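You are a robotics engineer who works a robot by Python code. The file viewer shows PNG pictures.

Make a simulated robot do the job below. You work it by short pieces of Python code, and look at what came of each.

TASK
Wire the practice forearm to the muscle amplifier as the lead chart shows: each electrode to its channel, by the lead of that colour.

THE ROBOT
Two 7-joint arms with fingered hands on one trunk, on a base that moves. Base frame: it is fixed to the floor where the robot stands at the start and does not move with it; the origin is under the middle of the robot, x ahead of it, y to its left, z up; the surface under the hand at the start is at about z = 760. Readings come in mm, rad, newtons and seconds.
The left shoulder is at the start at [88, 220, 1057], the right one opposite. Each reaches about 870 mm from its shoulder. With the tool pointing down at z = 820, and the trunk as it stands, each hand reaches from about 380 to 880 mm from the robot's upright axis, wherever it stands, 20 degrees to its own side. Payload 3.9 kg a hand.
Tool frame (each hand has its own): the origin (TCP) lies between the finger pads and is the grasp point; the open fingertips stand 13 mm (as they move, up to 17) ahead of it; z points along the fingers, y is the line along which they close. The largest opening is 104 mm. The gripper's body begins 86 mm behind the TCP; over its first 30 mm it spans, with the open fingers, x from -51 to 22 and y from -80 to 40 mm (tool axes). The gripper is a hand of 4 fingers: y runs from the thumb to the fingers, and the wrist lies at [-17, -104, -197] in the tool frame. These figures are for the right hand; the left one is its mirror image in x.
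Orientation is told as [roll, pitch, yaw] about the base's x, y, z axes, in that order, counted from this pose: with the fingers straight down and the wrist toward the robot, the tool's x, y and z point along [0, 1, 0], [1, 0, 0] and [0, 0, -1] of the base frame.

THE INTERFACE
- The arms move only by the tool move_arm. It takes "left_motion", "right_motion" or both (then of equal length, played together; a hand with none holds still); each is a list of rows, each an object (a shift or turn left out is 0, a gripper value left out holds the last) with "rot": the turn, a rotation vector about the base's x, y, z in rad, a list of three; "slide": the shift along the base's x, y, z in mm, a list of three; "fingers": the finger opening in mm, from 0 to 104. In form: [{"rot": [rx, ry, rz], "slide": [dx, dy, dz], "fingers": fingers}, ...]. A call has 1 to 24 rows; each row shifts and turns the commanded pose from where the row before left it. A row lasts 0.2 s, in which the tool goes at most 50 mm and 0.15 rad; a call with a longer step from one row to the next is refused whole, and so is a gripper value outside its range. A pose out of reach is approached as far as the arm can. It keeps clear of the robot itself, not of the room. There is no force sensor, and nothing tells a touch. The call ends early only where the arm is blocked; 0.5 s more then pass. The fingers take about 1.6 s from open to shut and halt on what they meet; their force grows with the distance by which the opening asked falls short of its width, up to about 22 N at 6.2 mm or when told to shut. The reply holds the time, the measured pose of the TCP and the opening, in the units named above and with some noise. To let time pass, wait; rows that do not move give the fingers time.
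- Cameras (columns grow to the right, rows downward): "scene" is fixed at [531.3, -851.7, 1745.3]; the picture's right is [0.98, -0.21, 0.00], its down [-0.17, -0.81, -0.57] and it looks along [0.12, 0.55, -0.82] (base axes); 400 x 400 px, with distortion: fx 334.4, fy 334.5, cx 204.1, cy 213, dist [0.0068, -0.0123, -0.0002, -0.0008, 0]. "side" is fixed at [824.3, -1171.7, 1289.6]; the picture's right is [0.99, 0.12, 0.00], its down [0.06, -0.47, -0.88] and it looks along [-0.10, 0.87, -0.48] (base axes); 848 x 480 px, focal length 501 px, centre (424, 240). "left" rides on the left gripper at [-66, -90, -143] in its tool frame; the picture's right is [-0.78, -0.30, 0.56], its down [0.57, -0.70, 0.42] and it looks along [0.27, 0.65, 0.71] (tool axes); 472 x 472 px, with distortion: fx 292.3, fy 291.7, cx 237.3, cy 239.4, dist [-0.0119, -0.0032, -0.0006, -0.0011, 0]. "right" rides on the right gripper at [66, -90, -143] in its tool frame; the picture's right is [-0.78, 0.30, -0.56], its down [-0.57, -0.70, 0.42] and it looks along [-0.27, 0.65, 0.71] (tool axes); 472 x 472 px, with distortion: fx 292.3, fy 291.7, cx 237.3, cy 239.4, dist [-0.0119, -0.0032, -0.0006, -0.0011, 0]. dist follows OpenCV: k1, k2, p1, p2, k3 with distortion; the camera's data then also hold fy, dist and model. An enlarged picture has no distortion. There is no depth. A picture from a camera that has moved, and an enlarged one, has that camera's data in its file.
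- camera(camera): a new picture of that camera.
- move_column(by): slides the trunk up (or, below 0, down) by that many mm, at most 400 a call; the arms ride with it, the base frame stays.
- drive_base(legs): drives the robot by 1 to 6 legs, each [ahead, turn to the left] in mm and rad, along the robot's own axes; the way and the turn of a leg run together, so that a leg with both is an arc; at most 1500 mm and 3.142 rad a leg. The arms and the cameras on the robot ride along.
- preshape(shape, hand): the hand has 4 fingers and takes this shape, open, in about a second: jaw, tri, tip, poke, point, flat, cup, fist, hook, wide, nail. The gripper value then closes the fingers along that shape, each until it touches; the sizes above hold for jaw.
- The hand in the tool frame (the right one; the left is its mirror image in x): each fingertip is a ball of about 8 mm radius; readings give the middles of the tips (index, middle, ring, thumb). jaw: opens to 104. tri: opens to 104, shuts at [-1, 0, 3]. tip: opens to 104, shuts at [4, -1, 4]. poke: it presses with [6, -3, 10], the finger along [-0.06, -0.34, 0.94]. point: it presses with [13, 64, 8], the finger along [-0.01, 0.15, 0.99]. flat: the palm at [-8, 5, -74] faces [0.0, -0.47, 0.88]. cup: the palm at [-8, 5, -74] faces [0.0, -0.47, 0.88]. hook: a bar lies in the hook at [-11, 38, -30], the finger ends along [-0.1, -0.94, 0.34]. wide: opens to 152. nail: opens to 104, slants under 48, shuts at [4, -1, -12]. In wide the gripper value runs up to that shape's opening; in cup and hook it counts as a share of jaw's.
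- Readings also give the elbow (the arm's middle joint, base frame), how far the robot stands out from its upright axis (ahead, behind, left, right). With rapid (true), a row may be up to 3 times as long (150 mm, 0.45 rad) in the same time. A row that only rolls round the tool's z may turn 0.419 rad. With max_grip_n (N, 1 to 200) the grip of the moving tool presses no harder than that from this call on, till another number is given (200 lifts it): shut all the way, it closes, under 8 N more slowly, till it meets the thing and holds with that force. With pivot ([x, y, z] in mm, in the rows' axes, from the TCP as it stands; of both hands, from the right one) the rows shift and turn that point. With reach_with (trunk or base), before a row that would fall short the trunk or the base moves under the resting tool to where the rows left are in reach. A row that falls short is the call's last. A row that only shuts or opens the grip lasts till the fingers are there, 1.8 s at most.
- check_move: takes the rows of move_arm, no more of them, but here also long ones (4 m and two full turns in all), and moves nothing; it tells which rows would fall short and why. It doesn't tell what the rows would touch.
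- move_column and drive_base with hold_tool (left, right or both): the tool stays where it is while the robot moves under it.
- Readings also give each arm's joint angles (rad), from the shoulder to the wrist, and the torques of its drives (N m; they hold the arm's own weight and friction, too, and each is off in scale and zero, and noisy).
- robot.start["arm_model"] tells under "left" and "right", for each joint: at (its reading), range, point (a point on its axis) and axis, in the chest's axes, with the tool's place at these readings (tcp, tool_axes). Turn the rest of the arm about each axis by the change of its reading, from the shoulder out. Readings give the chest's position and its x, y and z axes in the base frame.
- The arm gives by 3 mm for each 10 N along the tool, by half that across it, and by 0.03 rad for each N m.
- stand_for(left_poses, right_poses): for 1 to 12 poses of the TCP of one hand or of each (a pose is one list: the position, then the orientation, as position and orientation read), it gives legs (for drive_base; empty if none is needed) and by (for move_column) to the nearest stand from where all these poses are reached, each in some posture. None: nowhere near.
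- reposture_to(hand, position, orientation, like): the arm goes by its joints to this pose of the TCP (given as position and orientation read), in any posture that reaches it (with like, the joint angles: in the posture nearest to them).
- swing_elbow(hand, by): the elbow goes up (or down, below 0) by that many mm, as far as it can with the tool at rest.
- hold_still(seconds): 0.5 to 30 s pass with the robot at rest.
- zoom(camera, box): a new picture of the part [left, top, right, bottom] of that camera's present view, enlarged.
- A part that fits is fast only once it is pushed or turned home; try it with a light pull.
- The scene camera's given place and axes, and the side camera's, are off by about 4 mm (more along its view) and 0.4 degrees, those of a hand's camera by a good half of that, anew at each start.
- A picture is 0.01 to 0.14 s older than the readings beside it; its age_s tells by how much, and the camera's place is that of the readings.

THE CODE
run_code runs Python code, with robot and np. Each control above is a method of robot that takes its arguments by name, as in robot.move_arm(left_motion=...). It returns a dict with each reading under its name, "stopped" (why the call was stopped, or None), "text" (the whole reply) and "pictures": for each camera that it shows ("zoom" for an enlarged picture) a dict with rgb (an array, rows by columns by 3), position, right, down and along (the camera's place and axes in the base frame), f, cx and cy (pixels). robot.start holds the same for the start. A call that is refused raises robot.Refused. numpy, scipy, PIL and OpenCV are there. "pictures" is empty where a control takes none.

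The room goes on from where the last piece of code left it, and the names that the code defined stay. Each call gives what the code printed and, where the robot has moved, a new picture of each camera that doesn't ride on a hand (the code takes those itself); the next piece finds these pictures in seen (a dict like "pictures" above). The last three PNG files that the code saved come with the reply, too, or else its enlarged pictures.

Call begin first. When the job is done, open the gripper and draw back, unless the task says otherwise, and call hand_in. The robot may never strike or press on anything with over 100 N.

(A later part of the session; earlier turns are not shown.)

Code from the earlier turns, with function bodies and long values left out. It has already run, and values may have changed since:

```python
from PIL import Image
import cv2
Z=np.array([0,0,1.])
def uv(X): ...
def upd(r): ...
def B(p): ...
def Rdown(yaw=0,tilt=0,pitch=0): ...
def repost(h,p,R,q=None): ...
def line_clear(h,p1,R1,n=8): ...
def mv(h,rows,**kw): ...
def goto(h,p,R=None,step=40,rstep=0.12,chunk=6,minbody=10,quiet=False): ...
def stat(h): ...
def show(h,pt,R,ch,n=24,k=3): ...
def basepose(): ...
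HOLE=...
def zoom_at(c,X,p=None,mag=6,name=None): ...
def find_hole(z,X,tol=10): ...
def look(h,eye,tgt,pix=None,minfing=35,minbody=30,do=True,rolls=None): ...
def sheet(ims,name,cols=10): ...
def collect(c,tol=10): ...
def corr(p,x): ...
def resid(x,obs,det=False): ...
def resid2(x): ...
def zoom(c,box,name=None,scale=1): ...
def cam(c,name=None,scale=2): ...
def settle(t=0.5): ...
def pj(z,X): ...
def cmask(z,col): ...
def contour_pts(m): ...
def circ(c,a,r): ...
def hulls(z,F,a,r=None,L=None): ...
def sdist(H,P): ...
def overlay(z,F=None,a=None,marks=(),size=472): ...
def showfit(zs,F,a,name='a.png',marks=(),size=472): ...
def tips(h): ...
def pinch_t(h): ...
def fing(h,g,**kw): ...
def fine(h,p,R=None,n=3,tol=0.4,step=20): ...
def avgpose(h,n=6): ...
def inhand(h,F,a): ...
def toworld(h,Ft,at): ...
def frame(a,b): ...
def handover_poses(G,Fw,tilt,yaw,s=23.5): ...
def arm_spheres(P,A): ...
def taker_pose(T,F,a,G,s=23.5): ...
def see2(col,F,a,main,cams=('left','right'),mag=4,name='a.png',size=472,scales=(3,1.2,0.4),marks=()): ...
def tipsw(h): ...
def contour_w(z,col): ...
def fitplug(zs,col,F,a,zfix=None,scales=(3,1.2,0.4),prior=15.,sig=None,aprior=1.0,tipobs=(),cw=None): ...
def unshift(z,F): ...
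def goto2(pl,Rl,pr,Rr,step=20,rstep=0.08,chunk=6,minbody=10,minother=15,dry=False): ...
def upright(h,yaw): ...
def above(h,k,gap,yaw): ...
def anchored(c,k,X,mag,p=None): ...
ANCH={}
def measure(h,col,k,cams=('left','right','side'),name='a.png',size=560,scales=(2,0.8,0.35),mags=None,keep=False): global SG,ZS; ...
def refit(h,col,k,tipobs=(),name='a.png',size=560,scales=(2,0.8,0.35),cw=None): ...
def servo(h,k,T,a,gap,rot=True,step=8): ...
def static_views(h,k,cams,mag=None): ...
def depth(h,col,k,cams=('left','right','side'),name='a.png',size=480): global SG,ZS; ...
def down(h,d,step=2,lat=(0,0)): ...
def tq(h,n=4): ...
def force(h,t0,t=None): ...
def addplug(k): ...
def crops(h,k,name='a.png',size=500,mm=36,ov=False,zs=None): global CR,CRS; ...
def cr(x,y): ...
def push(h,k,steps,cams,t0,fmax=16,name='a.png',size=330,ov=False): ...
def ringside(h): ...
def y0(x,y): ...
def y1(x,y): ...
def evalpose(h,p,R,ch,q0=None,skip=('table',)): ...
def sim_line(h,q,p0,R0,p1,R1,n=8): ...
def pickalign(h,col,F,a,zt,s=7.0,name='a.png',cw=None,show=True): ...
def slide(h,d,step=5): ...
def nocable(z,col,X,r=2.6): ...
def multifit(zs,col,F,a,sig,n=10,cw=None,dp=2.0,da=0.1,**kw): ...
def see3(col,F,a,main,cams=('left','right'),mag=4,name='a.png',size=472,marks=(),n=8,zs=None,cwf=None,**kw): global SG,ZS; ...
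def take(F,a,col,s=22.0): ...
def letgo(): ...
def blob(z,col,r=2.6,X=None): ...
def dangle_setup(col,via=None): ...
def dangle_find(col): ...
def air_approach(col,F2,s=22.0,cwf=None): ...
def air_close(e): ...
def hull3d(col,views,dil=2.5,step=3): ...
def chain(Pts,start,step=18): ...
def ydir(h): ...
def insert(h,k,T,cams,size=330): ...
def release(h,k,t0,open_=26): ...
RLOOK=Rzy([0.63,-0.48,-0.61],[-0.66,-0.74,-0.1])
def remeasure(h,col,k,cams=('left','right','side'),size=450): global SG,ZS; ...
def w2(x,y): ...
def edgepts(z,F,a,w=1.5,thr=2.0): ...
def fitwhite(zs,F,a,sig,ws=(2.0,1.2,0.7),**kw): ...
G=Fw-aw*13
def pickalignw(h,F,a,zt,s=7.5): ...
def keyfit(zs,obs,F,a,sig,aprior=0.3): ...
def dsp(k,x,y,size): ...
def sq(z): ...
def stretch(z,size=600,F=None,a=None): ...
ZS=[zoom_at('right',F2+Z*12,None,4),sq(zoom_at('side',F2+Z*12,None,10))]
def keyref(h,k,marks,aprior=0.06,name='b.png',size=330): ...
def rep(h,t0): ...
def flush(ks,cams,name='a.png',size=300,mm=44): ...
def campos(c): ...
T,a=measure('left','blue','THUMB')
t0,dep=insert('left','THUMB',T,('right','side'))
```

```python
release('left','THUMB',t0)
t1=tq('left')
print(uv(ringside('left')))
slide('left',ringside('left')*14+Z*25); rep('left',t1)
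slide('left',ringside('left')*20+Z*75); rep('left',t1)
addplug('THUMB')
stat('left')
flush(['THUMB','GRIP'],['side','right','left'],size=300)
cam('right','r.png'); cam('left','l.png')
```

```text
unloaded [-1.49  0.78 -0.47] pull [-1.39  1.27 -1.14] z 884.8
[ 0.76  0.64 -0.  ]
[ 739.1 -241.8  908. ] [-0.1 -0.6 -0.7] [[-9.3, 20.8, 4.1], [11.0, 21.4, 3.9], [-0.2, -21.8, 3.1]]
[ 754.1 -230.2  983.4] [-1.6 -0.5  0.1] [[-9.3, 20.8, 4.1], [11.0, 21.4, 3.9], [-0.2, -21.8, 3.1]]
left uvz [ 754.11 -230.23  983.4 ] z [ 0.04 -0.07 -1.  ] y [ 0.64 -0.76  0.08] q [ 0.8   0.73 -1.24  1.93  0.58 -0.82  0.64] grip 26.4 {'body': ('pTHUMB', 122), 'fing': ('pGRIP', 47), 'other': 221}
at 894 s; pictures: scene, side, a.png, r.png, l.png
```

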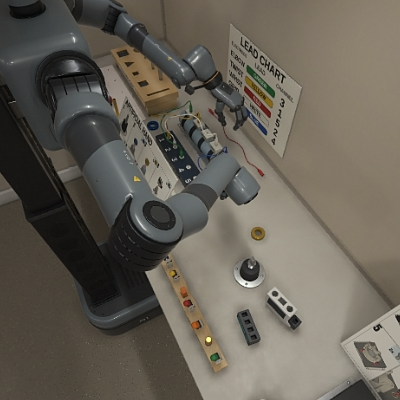

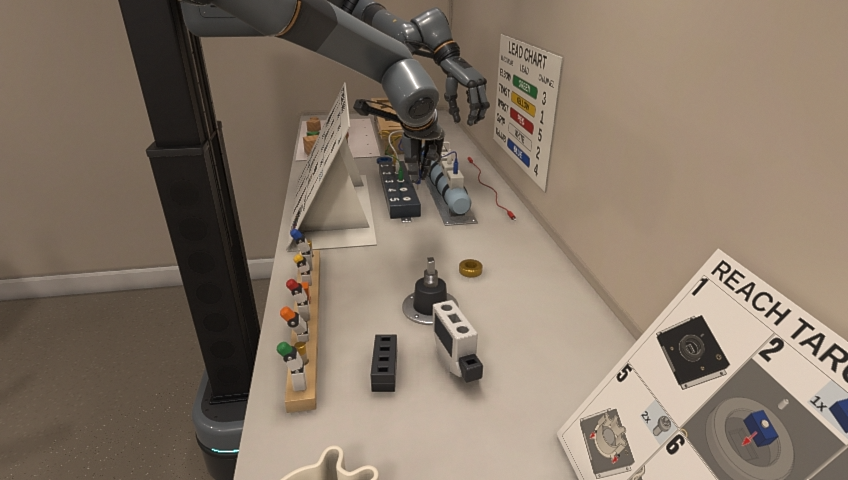

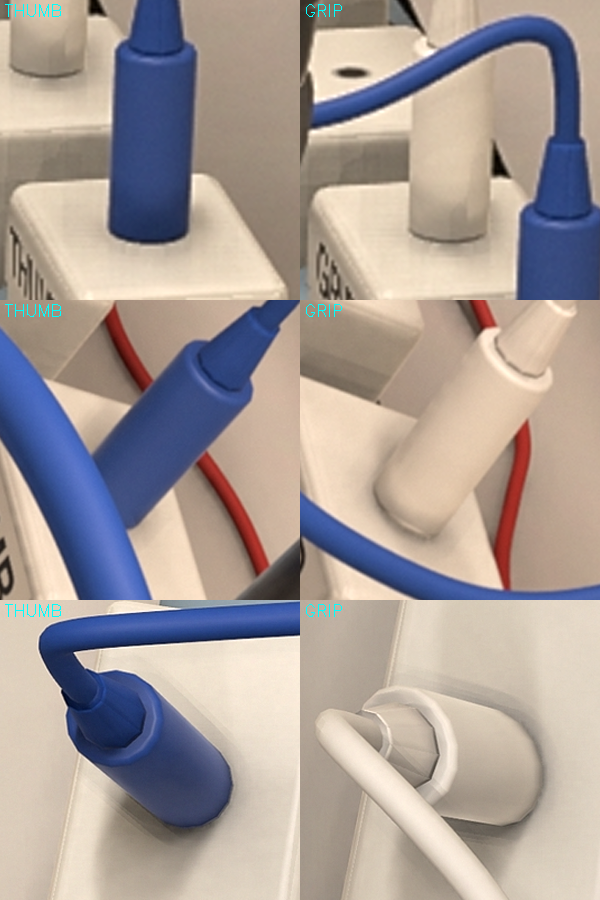

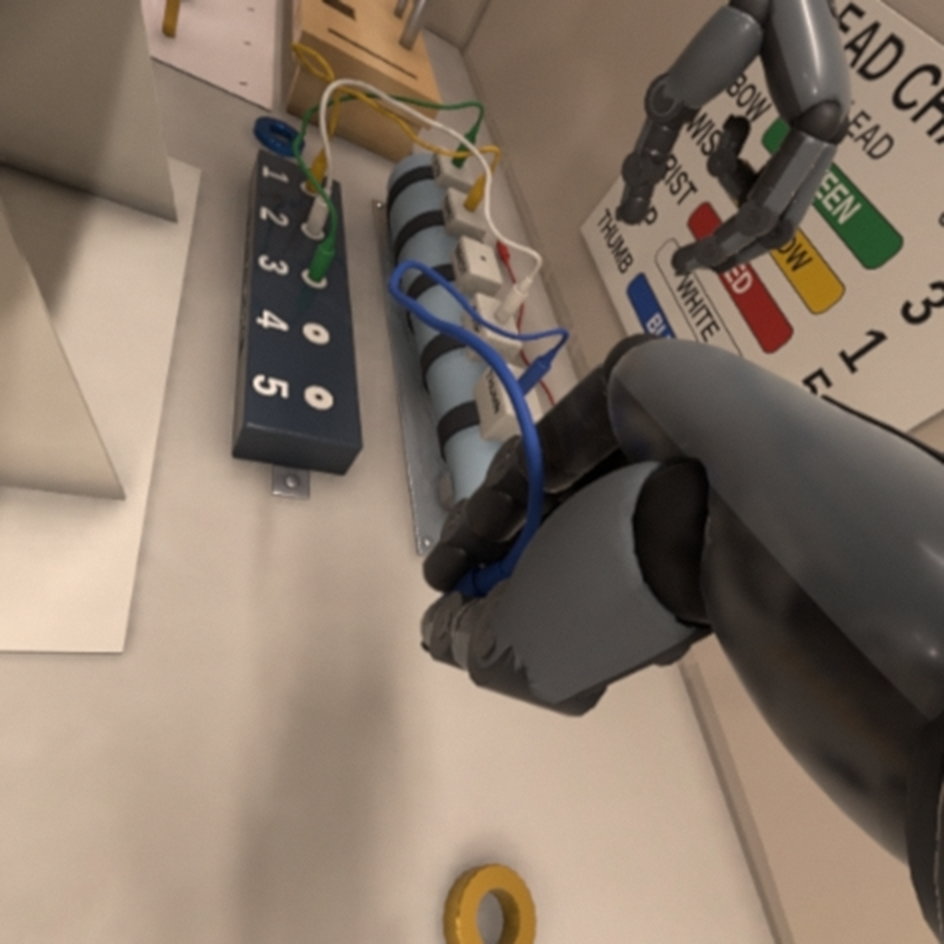

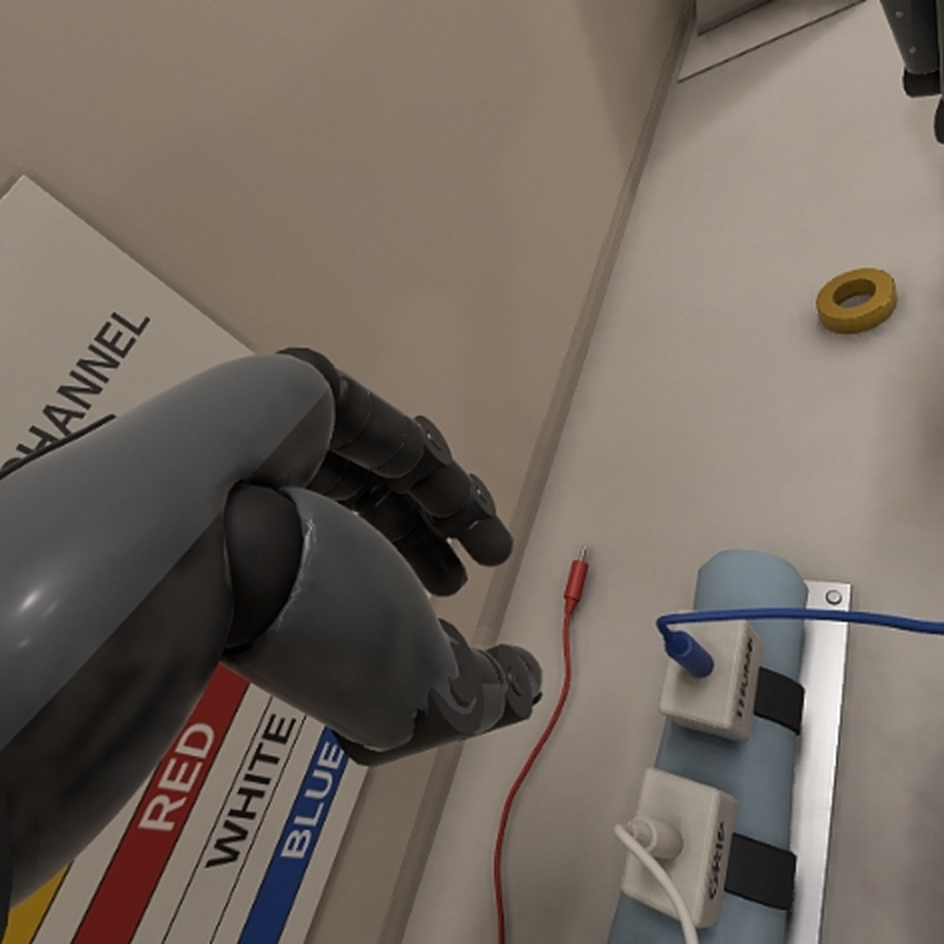

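```python
goto('left',B([760,-150,1060]),Rdown(-55,10),step=25,rstep=0.1)
print(line_clear('left',B([680,-45,1000]),RLOOK))
pr,Rr=above('right','4',0,88)
print(uv(pr))
print(line_clear('right',B([618,-230,950]),Rr))
goto('left',B([680,-45,1000]),RLOOK,step=25,rstep=0.1)
goto('right',B([618,-230,945]),Rr,step=15,rstep=0.08)
cam('right','r.png'); cam('left','l.png')
```

```text
left uvz [ 761.12 -149.48 1058.9 ] z [ 0.14  0.1  -0.99] y [ 0.57 -0.82 -0.  ] q [ 0.92  1.01 -1.2   2.17  0.77 -0.94  0.47] grip 26.4 {'body': ('chart', 137), 'fing': ('pGRIP', 120), 'other': 296}
{'ok': True, 'mg': 0.09, 'body': ('sign', 91), 'fing': ('pTWIST', 68), 'other': 298}
[ 614.39 -183.55  830.54]
{'ok': True, 'mg': 0.25, 'body': ('sign', 45), 'fing': ('pTHUMB', 76), 'other': 100}
left uvz [ 680.07  -45.65 1000.9 ] z [ 0.63 -0.48 -0.62] y [-0.66 -0.74 -0.1 ] q [ 1.42  1.46 -2.29  2.14  0.36  0.41 -0.69] grip 26.4 {'body': ('sign', 106), 'fing': ('pTWIST', 69), 'other': 373}
right uvz [ 617.01 -230.08  943.9 ] z [-0.09  0.1  -0.99] y [0.04 0.99 0.09] q [ 0.37  0.94 -0.9   2.17  1.31 -0.94 -0.56] grip 1.9 {'body': ('sign', 59), 'fing': ('pTHUMB', 77), 'other': 136}
at 906 s; pictures: scene, side, r.png, l.png
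```

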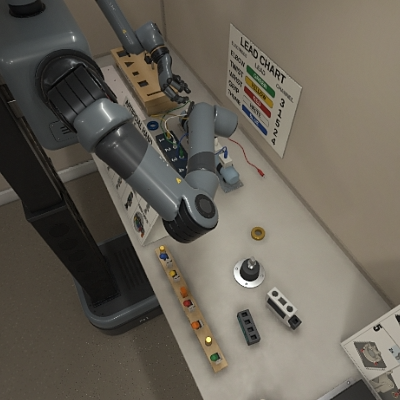

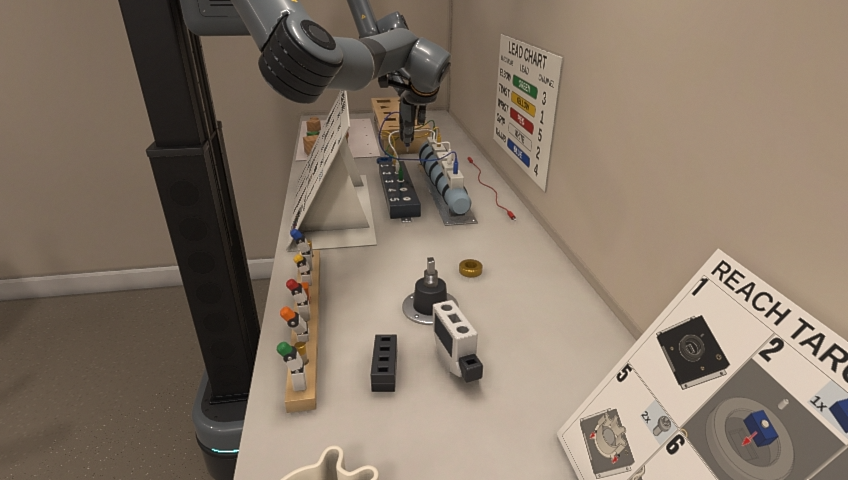

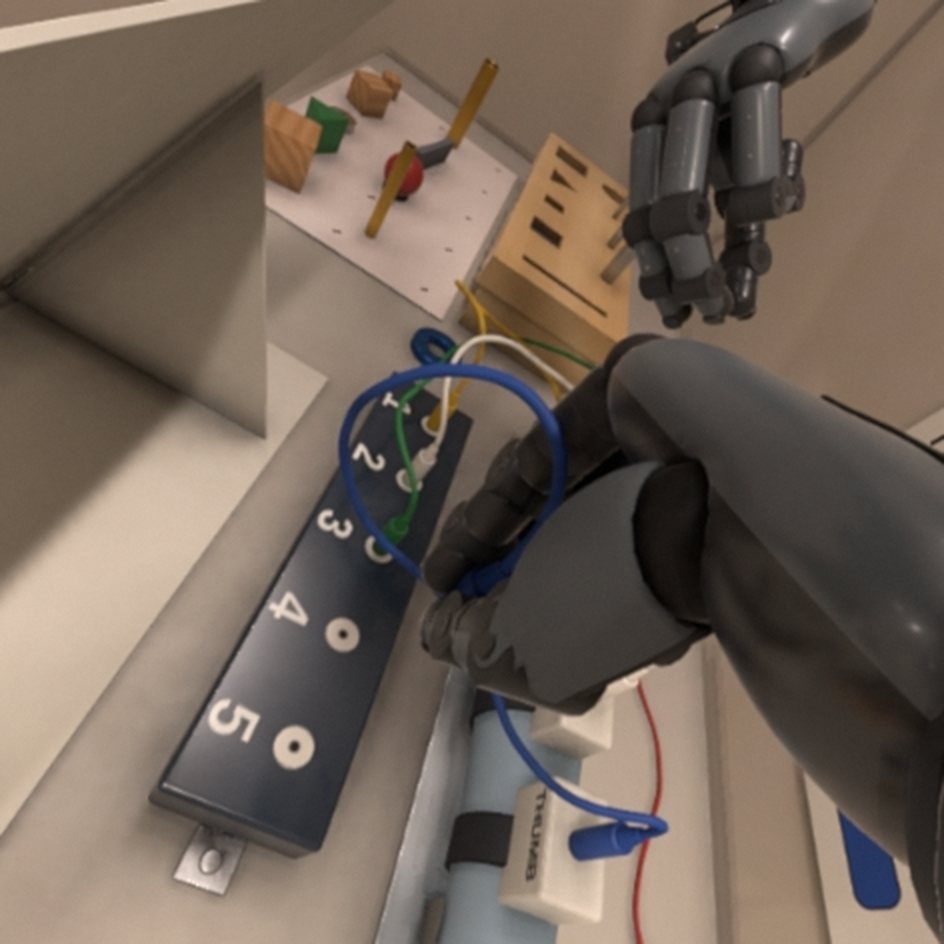

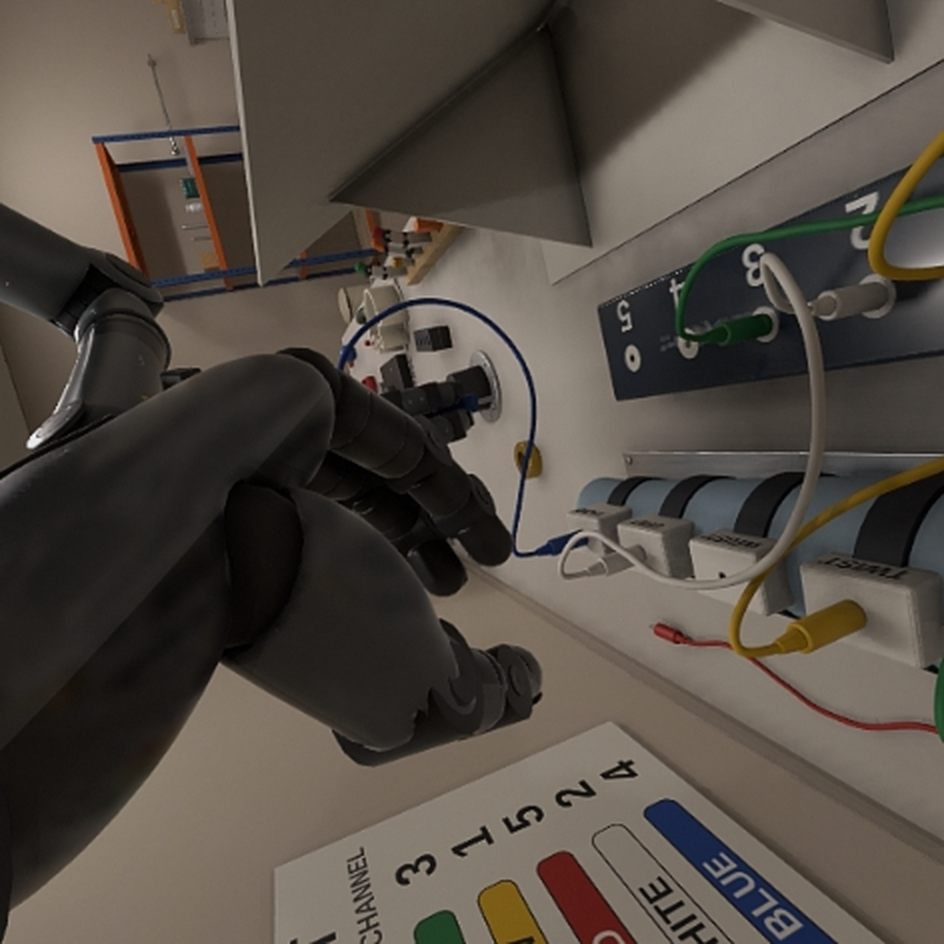

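```python
def pic(c): return robot.camera(camera=c)['pictures'][c]
def cable3d(col,c1='left',c2='right',lo=(520,-330,795),hi=(800,0,1050),step=3,tol=1.2,extra=()):
    Ps=[pic(c) for c in (c1,c2)+tuple(extra)]
    g=np.mgrid[lo[0]:hi[0]:step,lo[1]:hi[1]:step,lo[2]:hi[2]:step].reshape(3,-1).T.astype(float)
    Bm=np.array([B([1,0,0]),B([0,1,0]),B([0,0,1])])
    X=g@Bm
    ok=np.ones(len(X),bool)
    for P in Ps:
        m=cmask(P['rgb'],col).astype(np.uint8)
        dt=cv2.distanceTransform(1-(m>0).astype(np.uint8),cv2.DIST_L2,3)
        d=X-np.array(P['position'])
        zc=d@np.array(P['along']); x=d@np.array(P['right'])/zc; y=d@np.array(P['down'])/zc
        r2=x*x+y*y; k=P.get('dist',[0]*5) if P.get('dist') is not None else [0]*5
        s=1+k[0]*r2+k[1]*r2*r2
        px=P['f']*x*s+P['cx']; py=P['f']*y*s+P['cy']
        H,W=dt.shape
        ins=(zc>0)&(px>=0)&(px<W-1)&(py>=0)&(py<H-1)
        v=np.full(len(X),99.); v[ins]=dt[np.round(py[ins]).astype(int),np.round(px[ins]).astype(int)]
        ok&=v<=tol
    return g[ok]
G=cable3d('blue','left','right',extra=('side',),tol=2)
print(len(G))
def clus(G,r=14):
    out=[]; G=G.copy()
    while len(G):
        m=np.linalg.norm(G-G[0],axis=1)<r
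        out.append((np.round(G[m].mean(0)).tolist(),int(m.sum()))); G=G[~m]
    return out
for c_ in clus(G): print(c_)
```

```text
Traceback (most recent call last):
  File "code152", line 21, in <module>
    G=cable3d('blue','left','right',extra=('side',),tol=2)
  File "code152", line 9, in cable3d
    m=cmask(P['rgb'],col).astype(np.uint8)
      ~~~~~^^^^^^^^^^^^^^
IndexError: only integers, slices (`:`), ellipsis (`...`), numpy.newaxis (`None`) and integer or boolean arrays are valid indices
at 907 s; pictures: none, as the robot has not moved
```

```python
def mask2(rgb,col):
    r,g,b=[rgb[...,i].astype(float) for i in range(3)]
    if col=='blue': return (b>r*1.35+4)&(b>g*1.2)
    if col=='red': return (r>g*1.7+5)&(r>b*1.7+5)
    if col=='green': return (g>r*1.3+4)&(g>b*1.15)
def cable3d(col,cams=('left','right'),lo=(520,-330,795),hi=(800,0,1050),step=3,tol=1.2):
    g=np.mgrid[lo[0]:hi[0]:step,lo[1]:hi[1]:step,lo[2]:hi[2]:step].reshape(3,-1).T.astype(float)
    X=g@np.array([B([1,0,0]),B([0,1,0]),B([0,0,1])])
    ok=np.ones(len(X),bool)
    for c in cams:
        P=pic(c) if isinstance(c,str) else c
        m=mask2(P['rgb'],col).astype(np.uint8)
        dt=cv2.distanceTransform(1-m,cv2.DIST_L2,3)
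        d=X-np.array(P['position'])
        zc=d@np.array(P['along']); x=d@np.array(P['right'])/zc; y=d@np.array(P['down'])/zc
        r2=x*x+y*y; k=P.get('dist') if P.get('dist') is not None else [0]*5
        s=1+k[0]*r2+k[1]*r2*r2
        px=P['f']*x*s+P['cx']; py=P['f']*y*s+P['cy']
        H,W=dt.shape
        ins=(zc>0)&(px>=0)&(px<W-1)&(py>=0)&(py<H-1)
        v=np.full(len(X),99.); v[ins]=dt[np.round(py[ins]).astype(int),np.round(px[ins]).astype(int)]
        ok&=v*zc/P['f']<=tol
    return g[ok]
zs_=zoom_at('side',B([650,-220,920]),None,3)
G=cable3d('blue',('left','right',zs_),tol=2.5)
print(len(G))
for c_ in clus(G) if 'clus' in globals() else []: print(c_)
def clus(G,r=16):
    out=[]; G=G.copy()
    while len(G):
        m=np.linalg.norm(G-G[0],axis=1)<r
        out.append((np.round(G[m].mean(0)).tolist(),int(m.sum()))); G=G[~m]
    return out
for c_ in clus(G): print(c_)
G=cable3d('blue',('left',zs_),tol=1.5,lo=(580,-300,850),hi=(700,-100,920))
print('ls',clus(G))
Image.fromarray(zs_['rgb']).save('a.png')
```

```text
563
([571.0, -299.0, 980.0], 15)
([572.0, -291.0, 941.0], 36)
([574.0, -273.0, 947.0], 43)
([577.0, -286.0, 916.0], 32)
([574.0, -284.0, 984.0], 13)
([576.0, -278.0, 970.0], 11)
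([575.0, -272.0, 927.0], 16)
([577.0, -268.0, 981.0], 17)
([577.0, -260.0, 962.0], 27)
([576.0, -260.0, 935.0], 6)
([579.0, -255.0, 975.0], 14)
([585.0, -279.0, 903.0], 13)
([581.0, -248.0, 985.0], 3)
([580.0, -246.0, 960.0], 6)
([583.0, -242.0, 976.0], 2)
([594.0, -269.0, 893.0], 18)
([604.0, -261.0, 887.0], 24)
([613.0, -254.0, 885.0], 2)
([622.0, -216.0, 924.0], 2)
([624.0, -113.0, 832.0], 13)
([630.0, -189.0, 912.0], 2)
([631.0, -253.0, 883.0], 3)
([652.0, -256.0, 886.0], 9)
([683.0, -261.0, 892.0], 13)
([700.0, -260.0, 899.0], 15)
([712.0, -255.0, 906.0], 12)
([730.0, -250.0, 904.0], 18)
([732.0, -250.0, 877.0], 132)
([733.0, -248.0, 892.0], 20)
([736.0, -247.0, 861.0], 26)
ls [([581.0, -291.0, 909.0], 16), ([585.0, -282.0, 903.0], 14), ([593.0, -273.0, 894.0], 21), ([602.0, -263.0, 888.0], 15), ([610.0, -255.0, 885.0], 3), ([621.0, -296.0, 900.0], 35), ([630.0, -251.0, 884.0], 5), ([628.0, -186.0, 913.0], 1), ([650.0, -254.0, 886.0], 8), ([683.0, -259.0, 893.0], 18), ([695.0, -259.0, 898.0], 9)]
at 907 s; pictures: a.png
```

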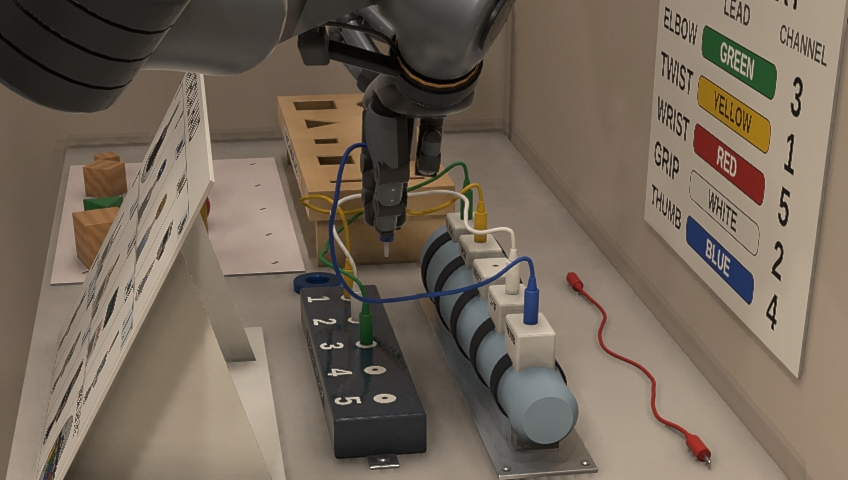

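```python
goto('right',pr+Z*95,Rr,step=15,rstep=0.08)
upd(robot.swing_elbow(hand='right',by=70)); stat('right')
print(line_clear('right',pr,Rr))
goto('right',pr+Z*22,Rr,step=12,rstep=0.08,minbody=5)
fing('right',0,max_grip_n=20)
print(np.round(tips('right'),1))
cam('right','r.png'); cam('left','l.png')
ANCH.clear()
remeasure('right','blue','4')
crops('right','4',name='a.png',size=600,mm=60)
```

```text
right uvz [ 615.16 -181.95  925.3 ] z [-0.09  0.09 -0.99] y [0.04 1.   0.09] q [ 0.41  0.79 -0.99  2.09  1.17 -0.94 -0.48] grip 0.0 {'body': ('sign', 47), 'fing': ('p3', 58), 'other': 90}
right uvz [ 615.25 -183.43  925.7 ] z [-0.09  0.09 -0.99] y [0.04 1.   0.09] q [ 0.76  0.95 -1.36  2.11  1.27 -0.64 -0.35] grip 0.0 {'body': ('sign', 48), 'fing': ('p3', 59), 'other': 91}
{'ok': True, 'mg': 0.44, 'body': ('sign', 37), 'fing': ('p3', 10), 'other': 92}
right uvz [ 614.38 -182.87  851.6 ] z [-0.09  0.09 -0.99] y [0.04 1.   0.09] q [ 0.69  0.84 -1.42  1.91  1.27 -0.56 -0.48] grip 0.0 {'body': ('sign', 43), 'fing': ('p3', 16), 'other': 108}
[[  7.    5.1   3.7]
 [-10.9   7.4   4.9]
 [-29.9  -3.7 -63.8]
 [ -0.6 -11.6   3.3]]
[('left', False), ('right', [1.7, -1.5]), ('side', [0.1, 0.2])]
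at 913 s; pictures: scene, side, r.png, l.png, a.png
```

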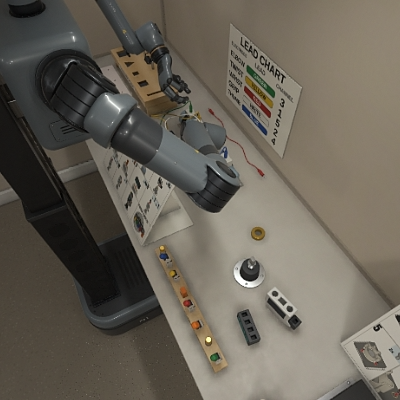

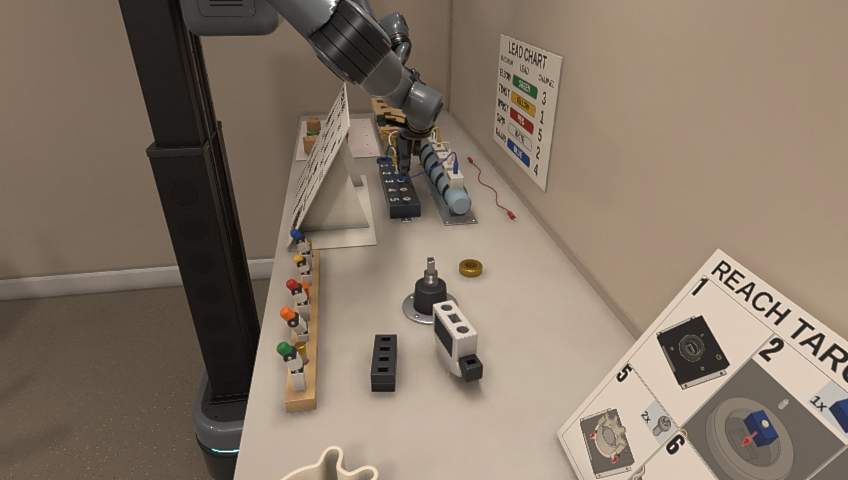

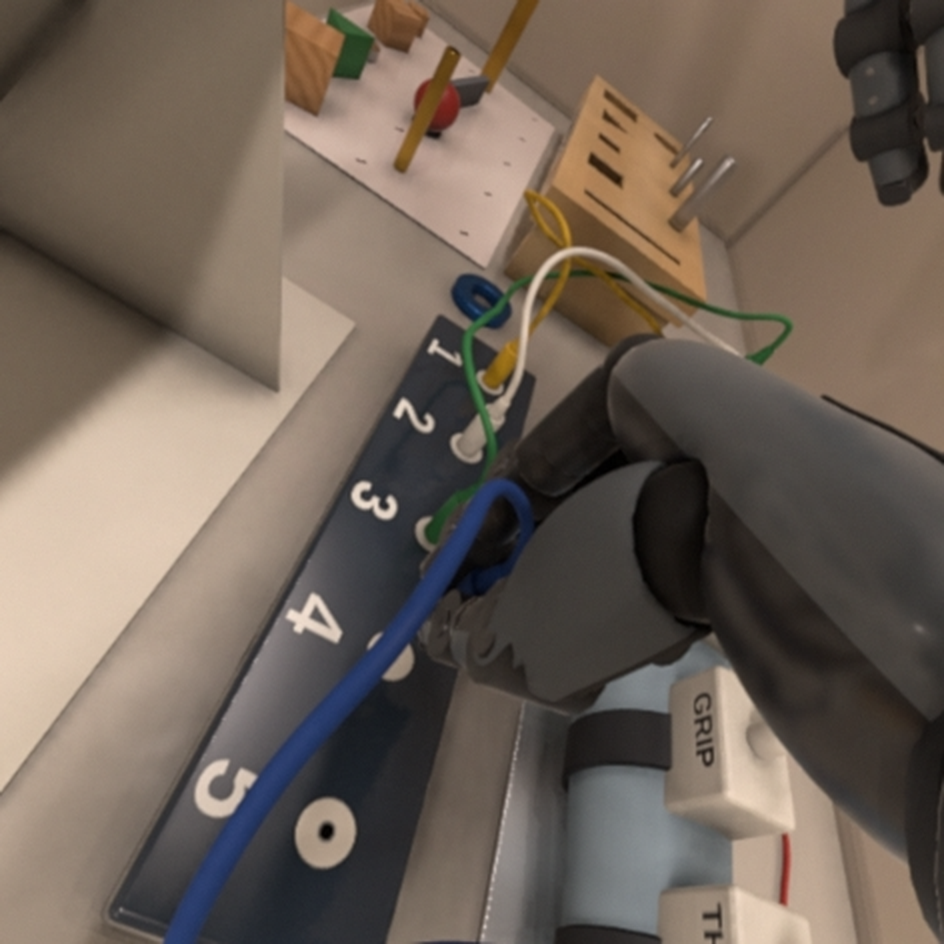

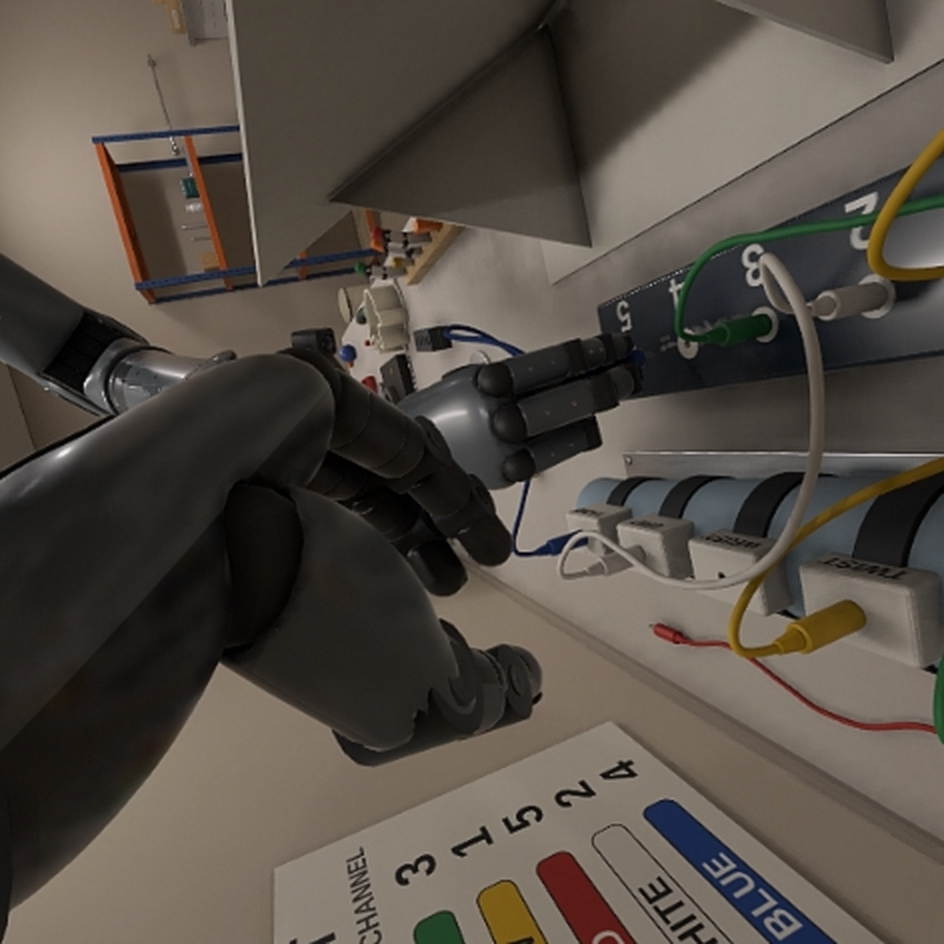

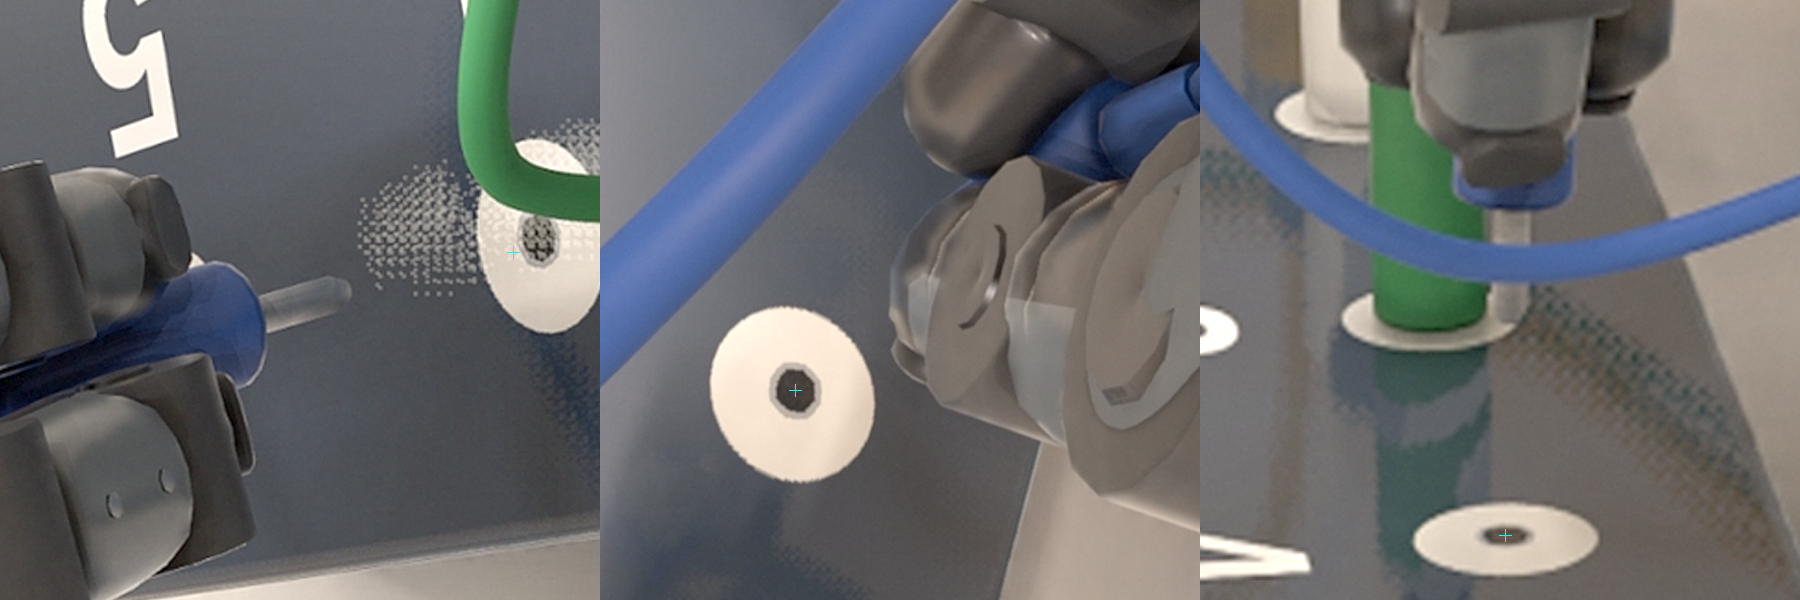

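```python
def manchor(k,x,y):
    i,u,v=cr(x,y)
    q=pj(ZS[i],B(HOLE[k]))
    ZS[i]=dict(ZS[i]); ZS[i]['cx']+=u-q[0]; ZS[i]['cy']+=v-q[1]
    d=np.linalg.norm(B(HOLE[k])-np.array(ZS[i]['position']))
    print('anchor shift mm',np.round(np.array([u-q[0],v-q[1]])*d/ZS[i]['f'],2))
    SG[i]=0.2
manchor('4',540,241)
print(SG)
T,a=keyref('right','4',[('tip',335,295),('tip',1510,308),('front',1513,193)])
```

```text
anchor shift mm [ 2.82 -1.13]
[0.2, 0.15, 0.15]
key resid [ 0.   0.2 -0.1  0.  -0.1 -0.1]
tip-hole [ 0.74  0.4  22.35] axis [-0.03  0.01 -1.  ] inhand [-2.65 -1.14 18.48] [-0.06 -0.08  0.99]
at 913 s; pictures: b.png
```

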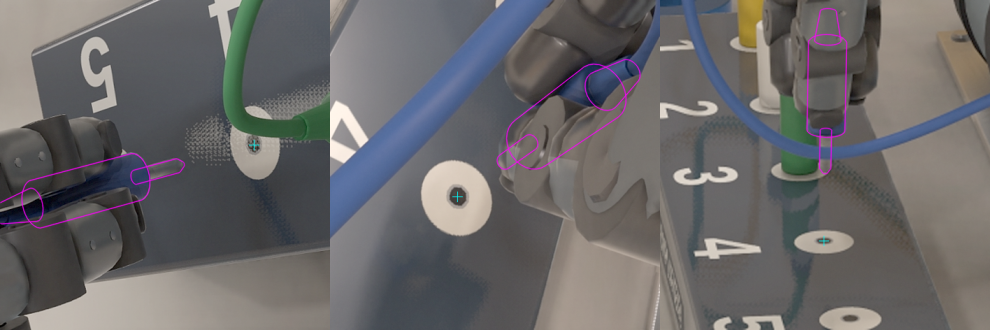

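```python
servo('right','4',T,a,6,True)
stat('right')
remeasure('right','blue','4')
crops('right','4',name='a.png',size=560,mm=40)
```

```text
cmd [ -1.81  -0.11 -16.37] read [ -2.84  -1.88 -15.8 ]
right uvz [ 611.41 -184.82  835.7 ] z [-0.07  0.09 -0.99] y [0.04 1.   0.08] q [ 0.67  0.82 -1.43  1.88  1.21 -0.53 -0.47] grip 0.0 {'body': ('strut2', 44), 'fing': ('p3', 13), 'other': 116}
[('left', False), ('right', False), ('side', [0.1, 0.1])]
at 914 s; pictures: scene, side, a.png
```

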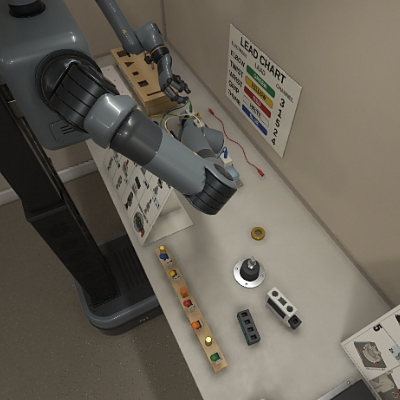

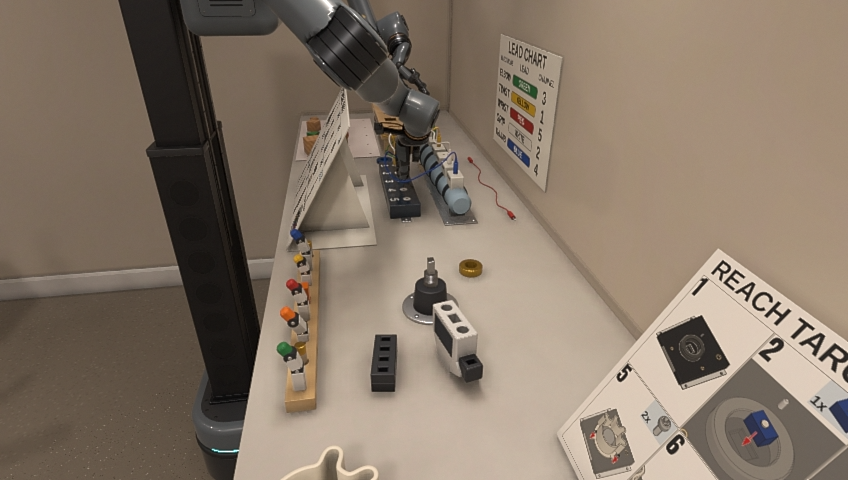

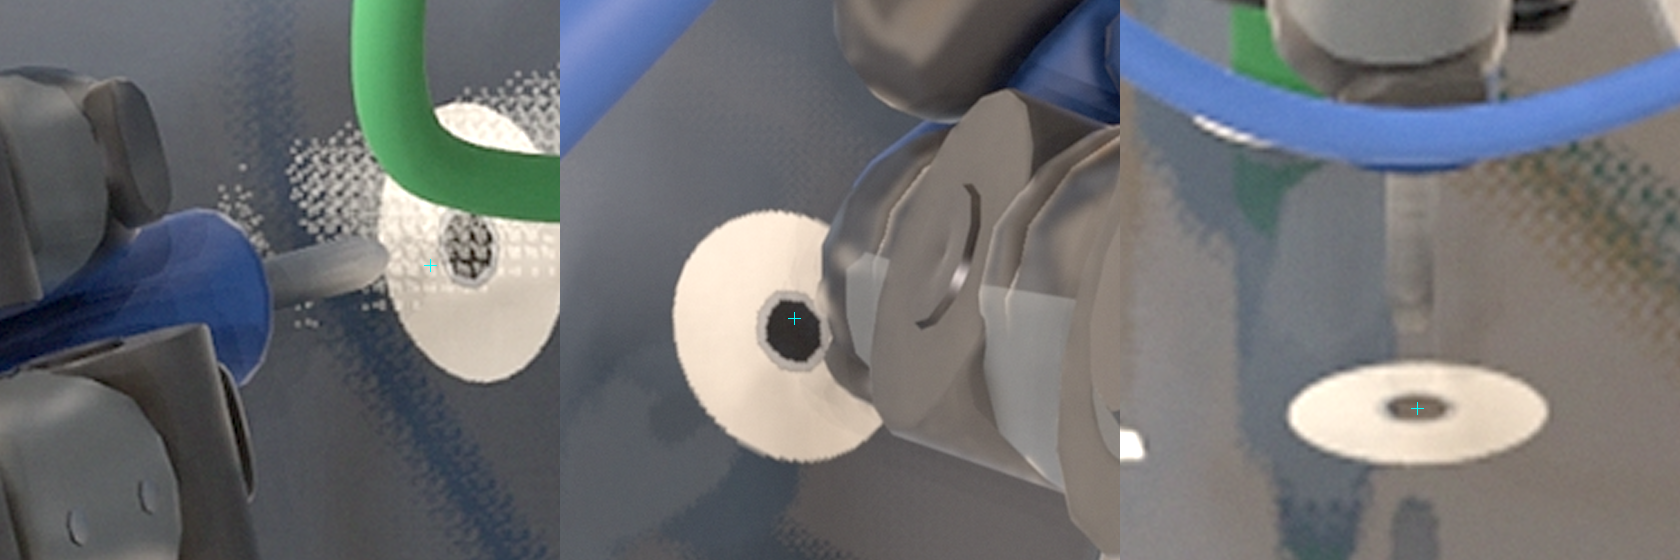

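```python
manchor('4',468,248); manchor('4',793,330)
T,a=keyref('right','4',[('tip',366,263),('tip',1411,311),('front',1410,148)])
```

```text
anchor shift mm [ 2.75 -1.21]
anchor shift mm [-0.06  0.88]
key resid [ 0.   0.1 -0.1 -0.  -0.   0.1]
tip-hole [-0.48 -0.6   5.96] axis [-0.01 -0.01 -1.  ] inhand [-3.54  0.04 19.12] [-0.06 -0.09  0.99]
at 914 s; pictures: b.png
```

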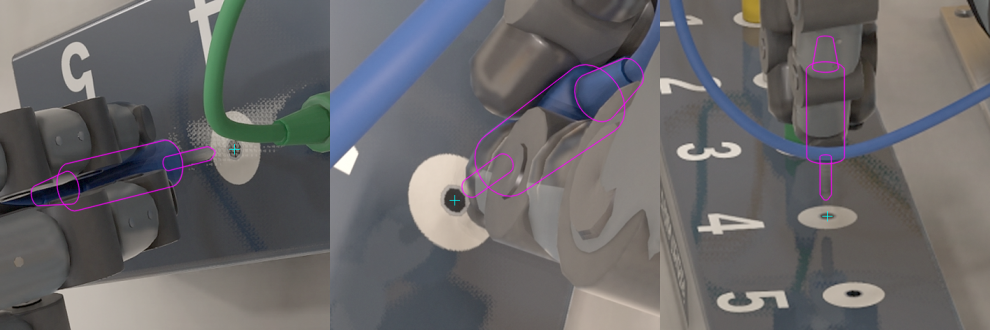

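```python
crops('right','4',name='a.png',size=560,mm=44,ov=True)
```

```text
at 914 s; pictures: a.png
```

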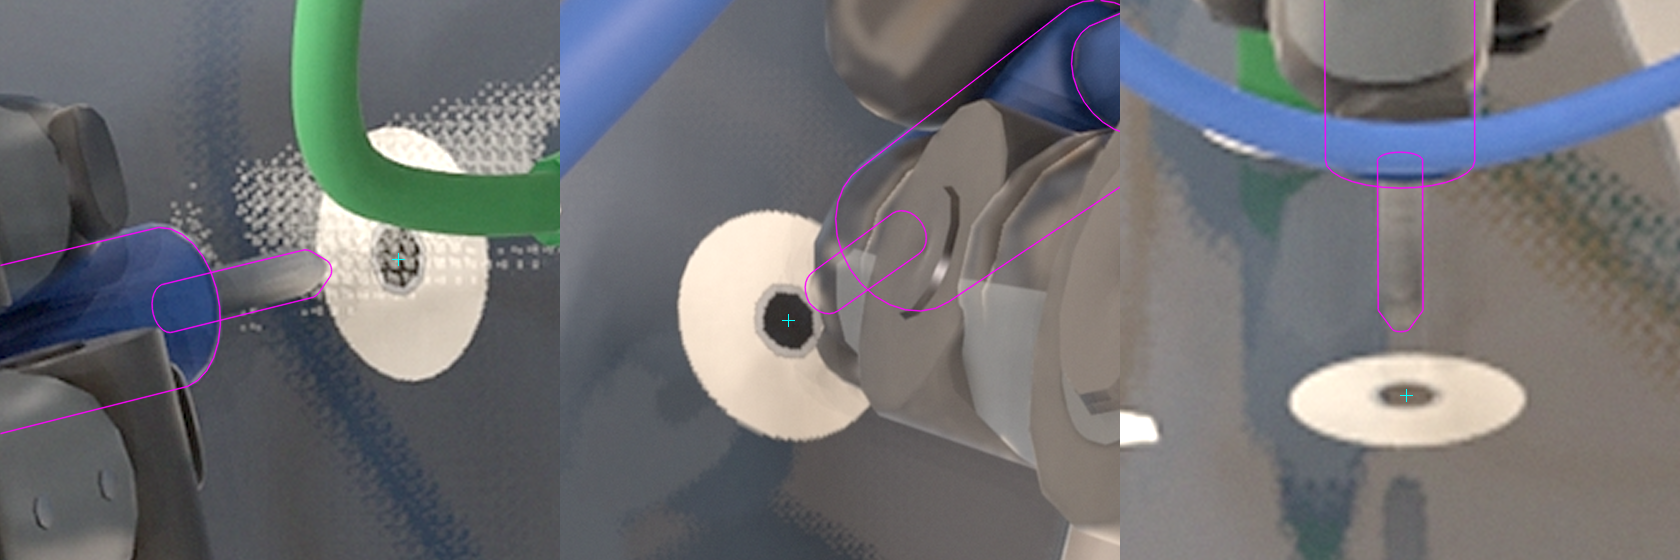

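```python
servo('right','4',T,a,4.5,False)
T=B(HOLE['4'])+Z*4.5
t0,dep=insert('right','4',T,('left','side'))
stat('right'); print(np.round(tips('right'),1))
```

```text
cmd [ 0.48  0.6  -1.46] read [ 0.77  2.28 -0.5 ]
cmd depth 3.0 z 827.8 F [-0.19 -0.07  0.13] grip 0.0
cmd depth 6.0 z 825.7 F [-0.55  0.05  1.97] grip 0.0
cmd depth 13.0 z 820.1 F [-1.15 -0.47  7.61] grip 0.0
cmd depth 17.0 z 818.1 F [-0.63 -0.18  8.34] grip 0.0
cmd depth 20.0 z 815.3 F [-1.7  -0.12 10.07] grip 0.0
cmd depth 22.0 z 814.8 F [-1.58 -0.46 12.46] grip 0.0
right uvz [ 612.78 -183.34  814.8 ] z [-0.07  0.09 -0.99] y [0.04 1.   0.09] q [ 0.65  0.78 -1.45  1.81  1.24 -0.5  -0.54] grip 0.0 {'body': ('sign', 36), 'fing': ('amp', 2), 'other': 125}
[[  7.    5.1   3.7]
 [-10.9   7.4   4.9]
 [-29.9  -3.7 -63.8]
 [ -0.1 -10.    2. ]]
at 925 s; pictures: scene, side, a.png
```

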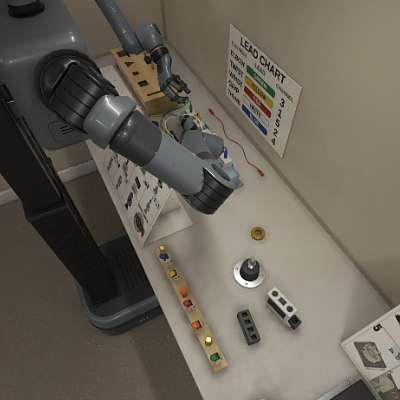

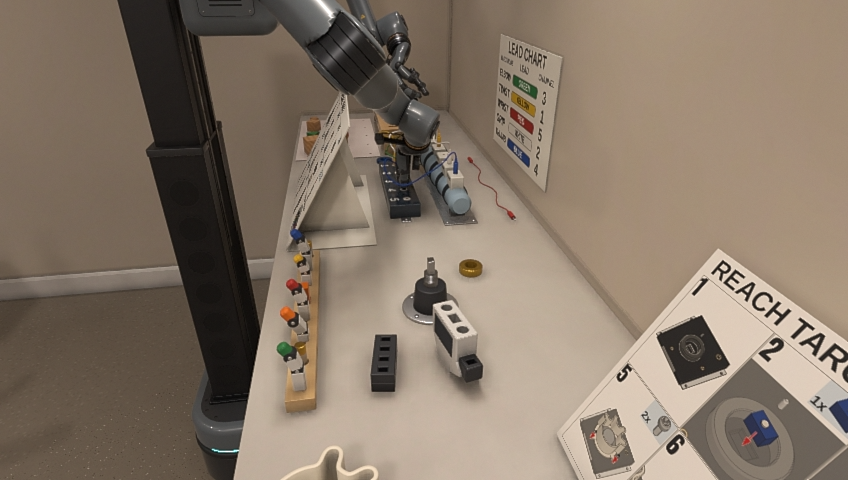

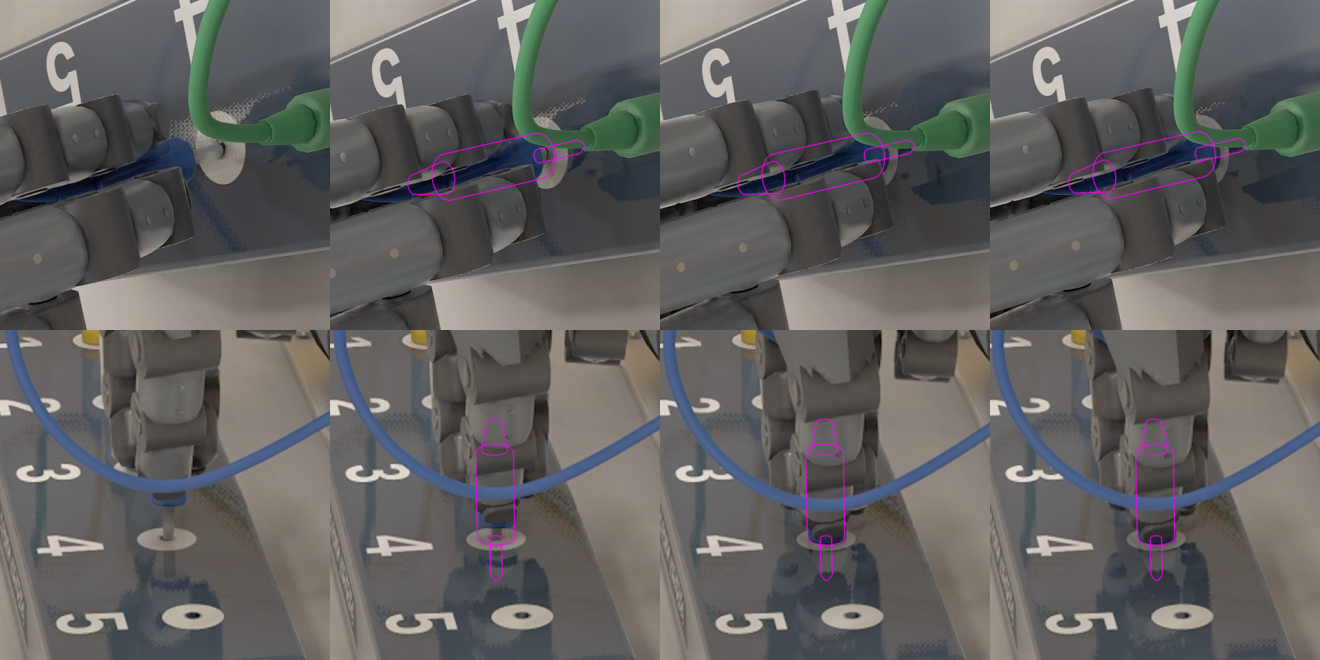

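```python
slide('right',B([-0.3,0,-1.0])); rep('right',t0)
flush(['4','3'],['side','left'],size=400,mm=50)
```

```text
[ 612.8 -183.3  814.8] [-2.1 -1.6 14.5] [[7.0, 5.1, 3.7], [-10.9, 7.4, 4.9], [-0.1, -10.0, 2.0]]
at 926 s; pictures: scene, side, a.png
```

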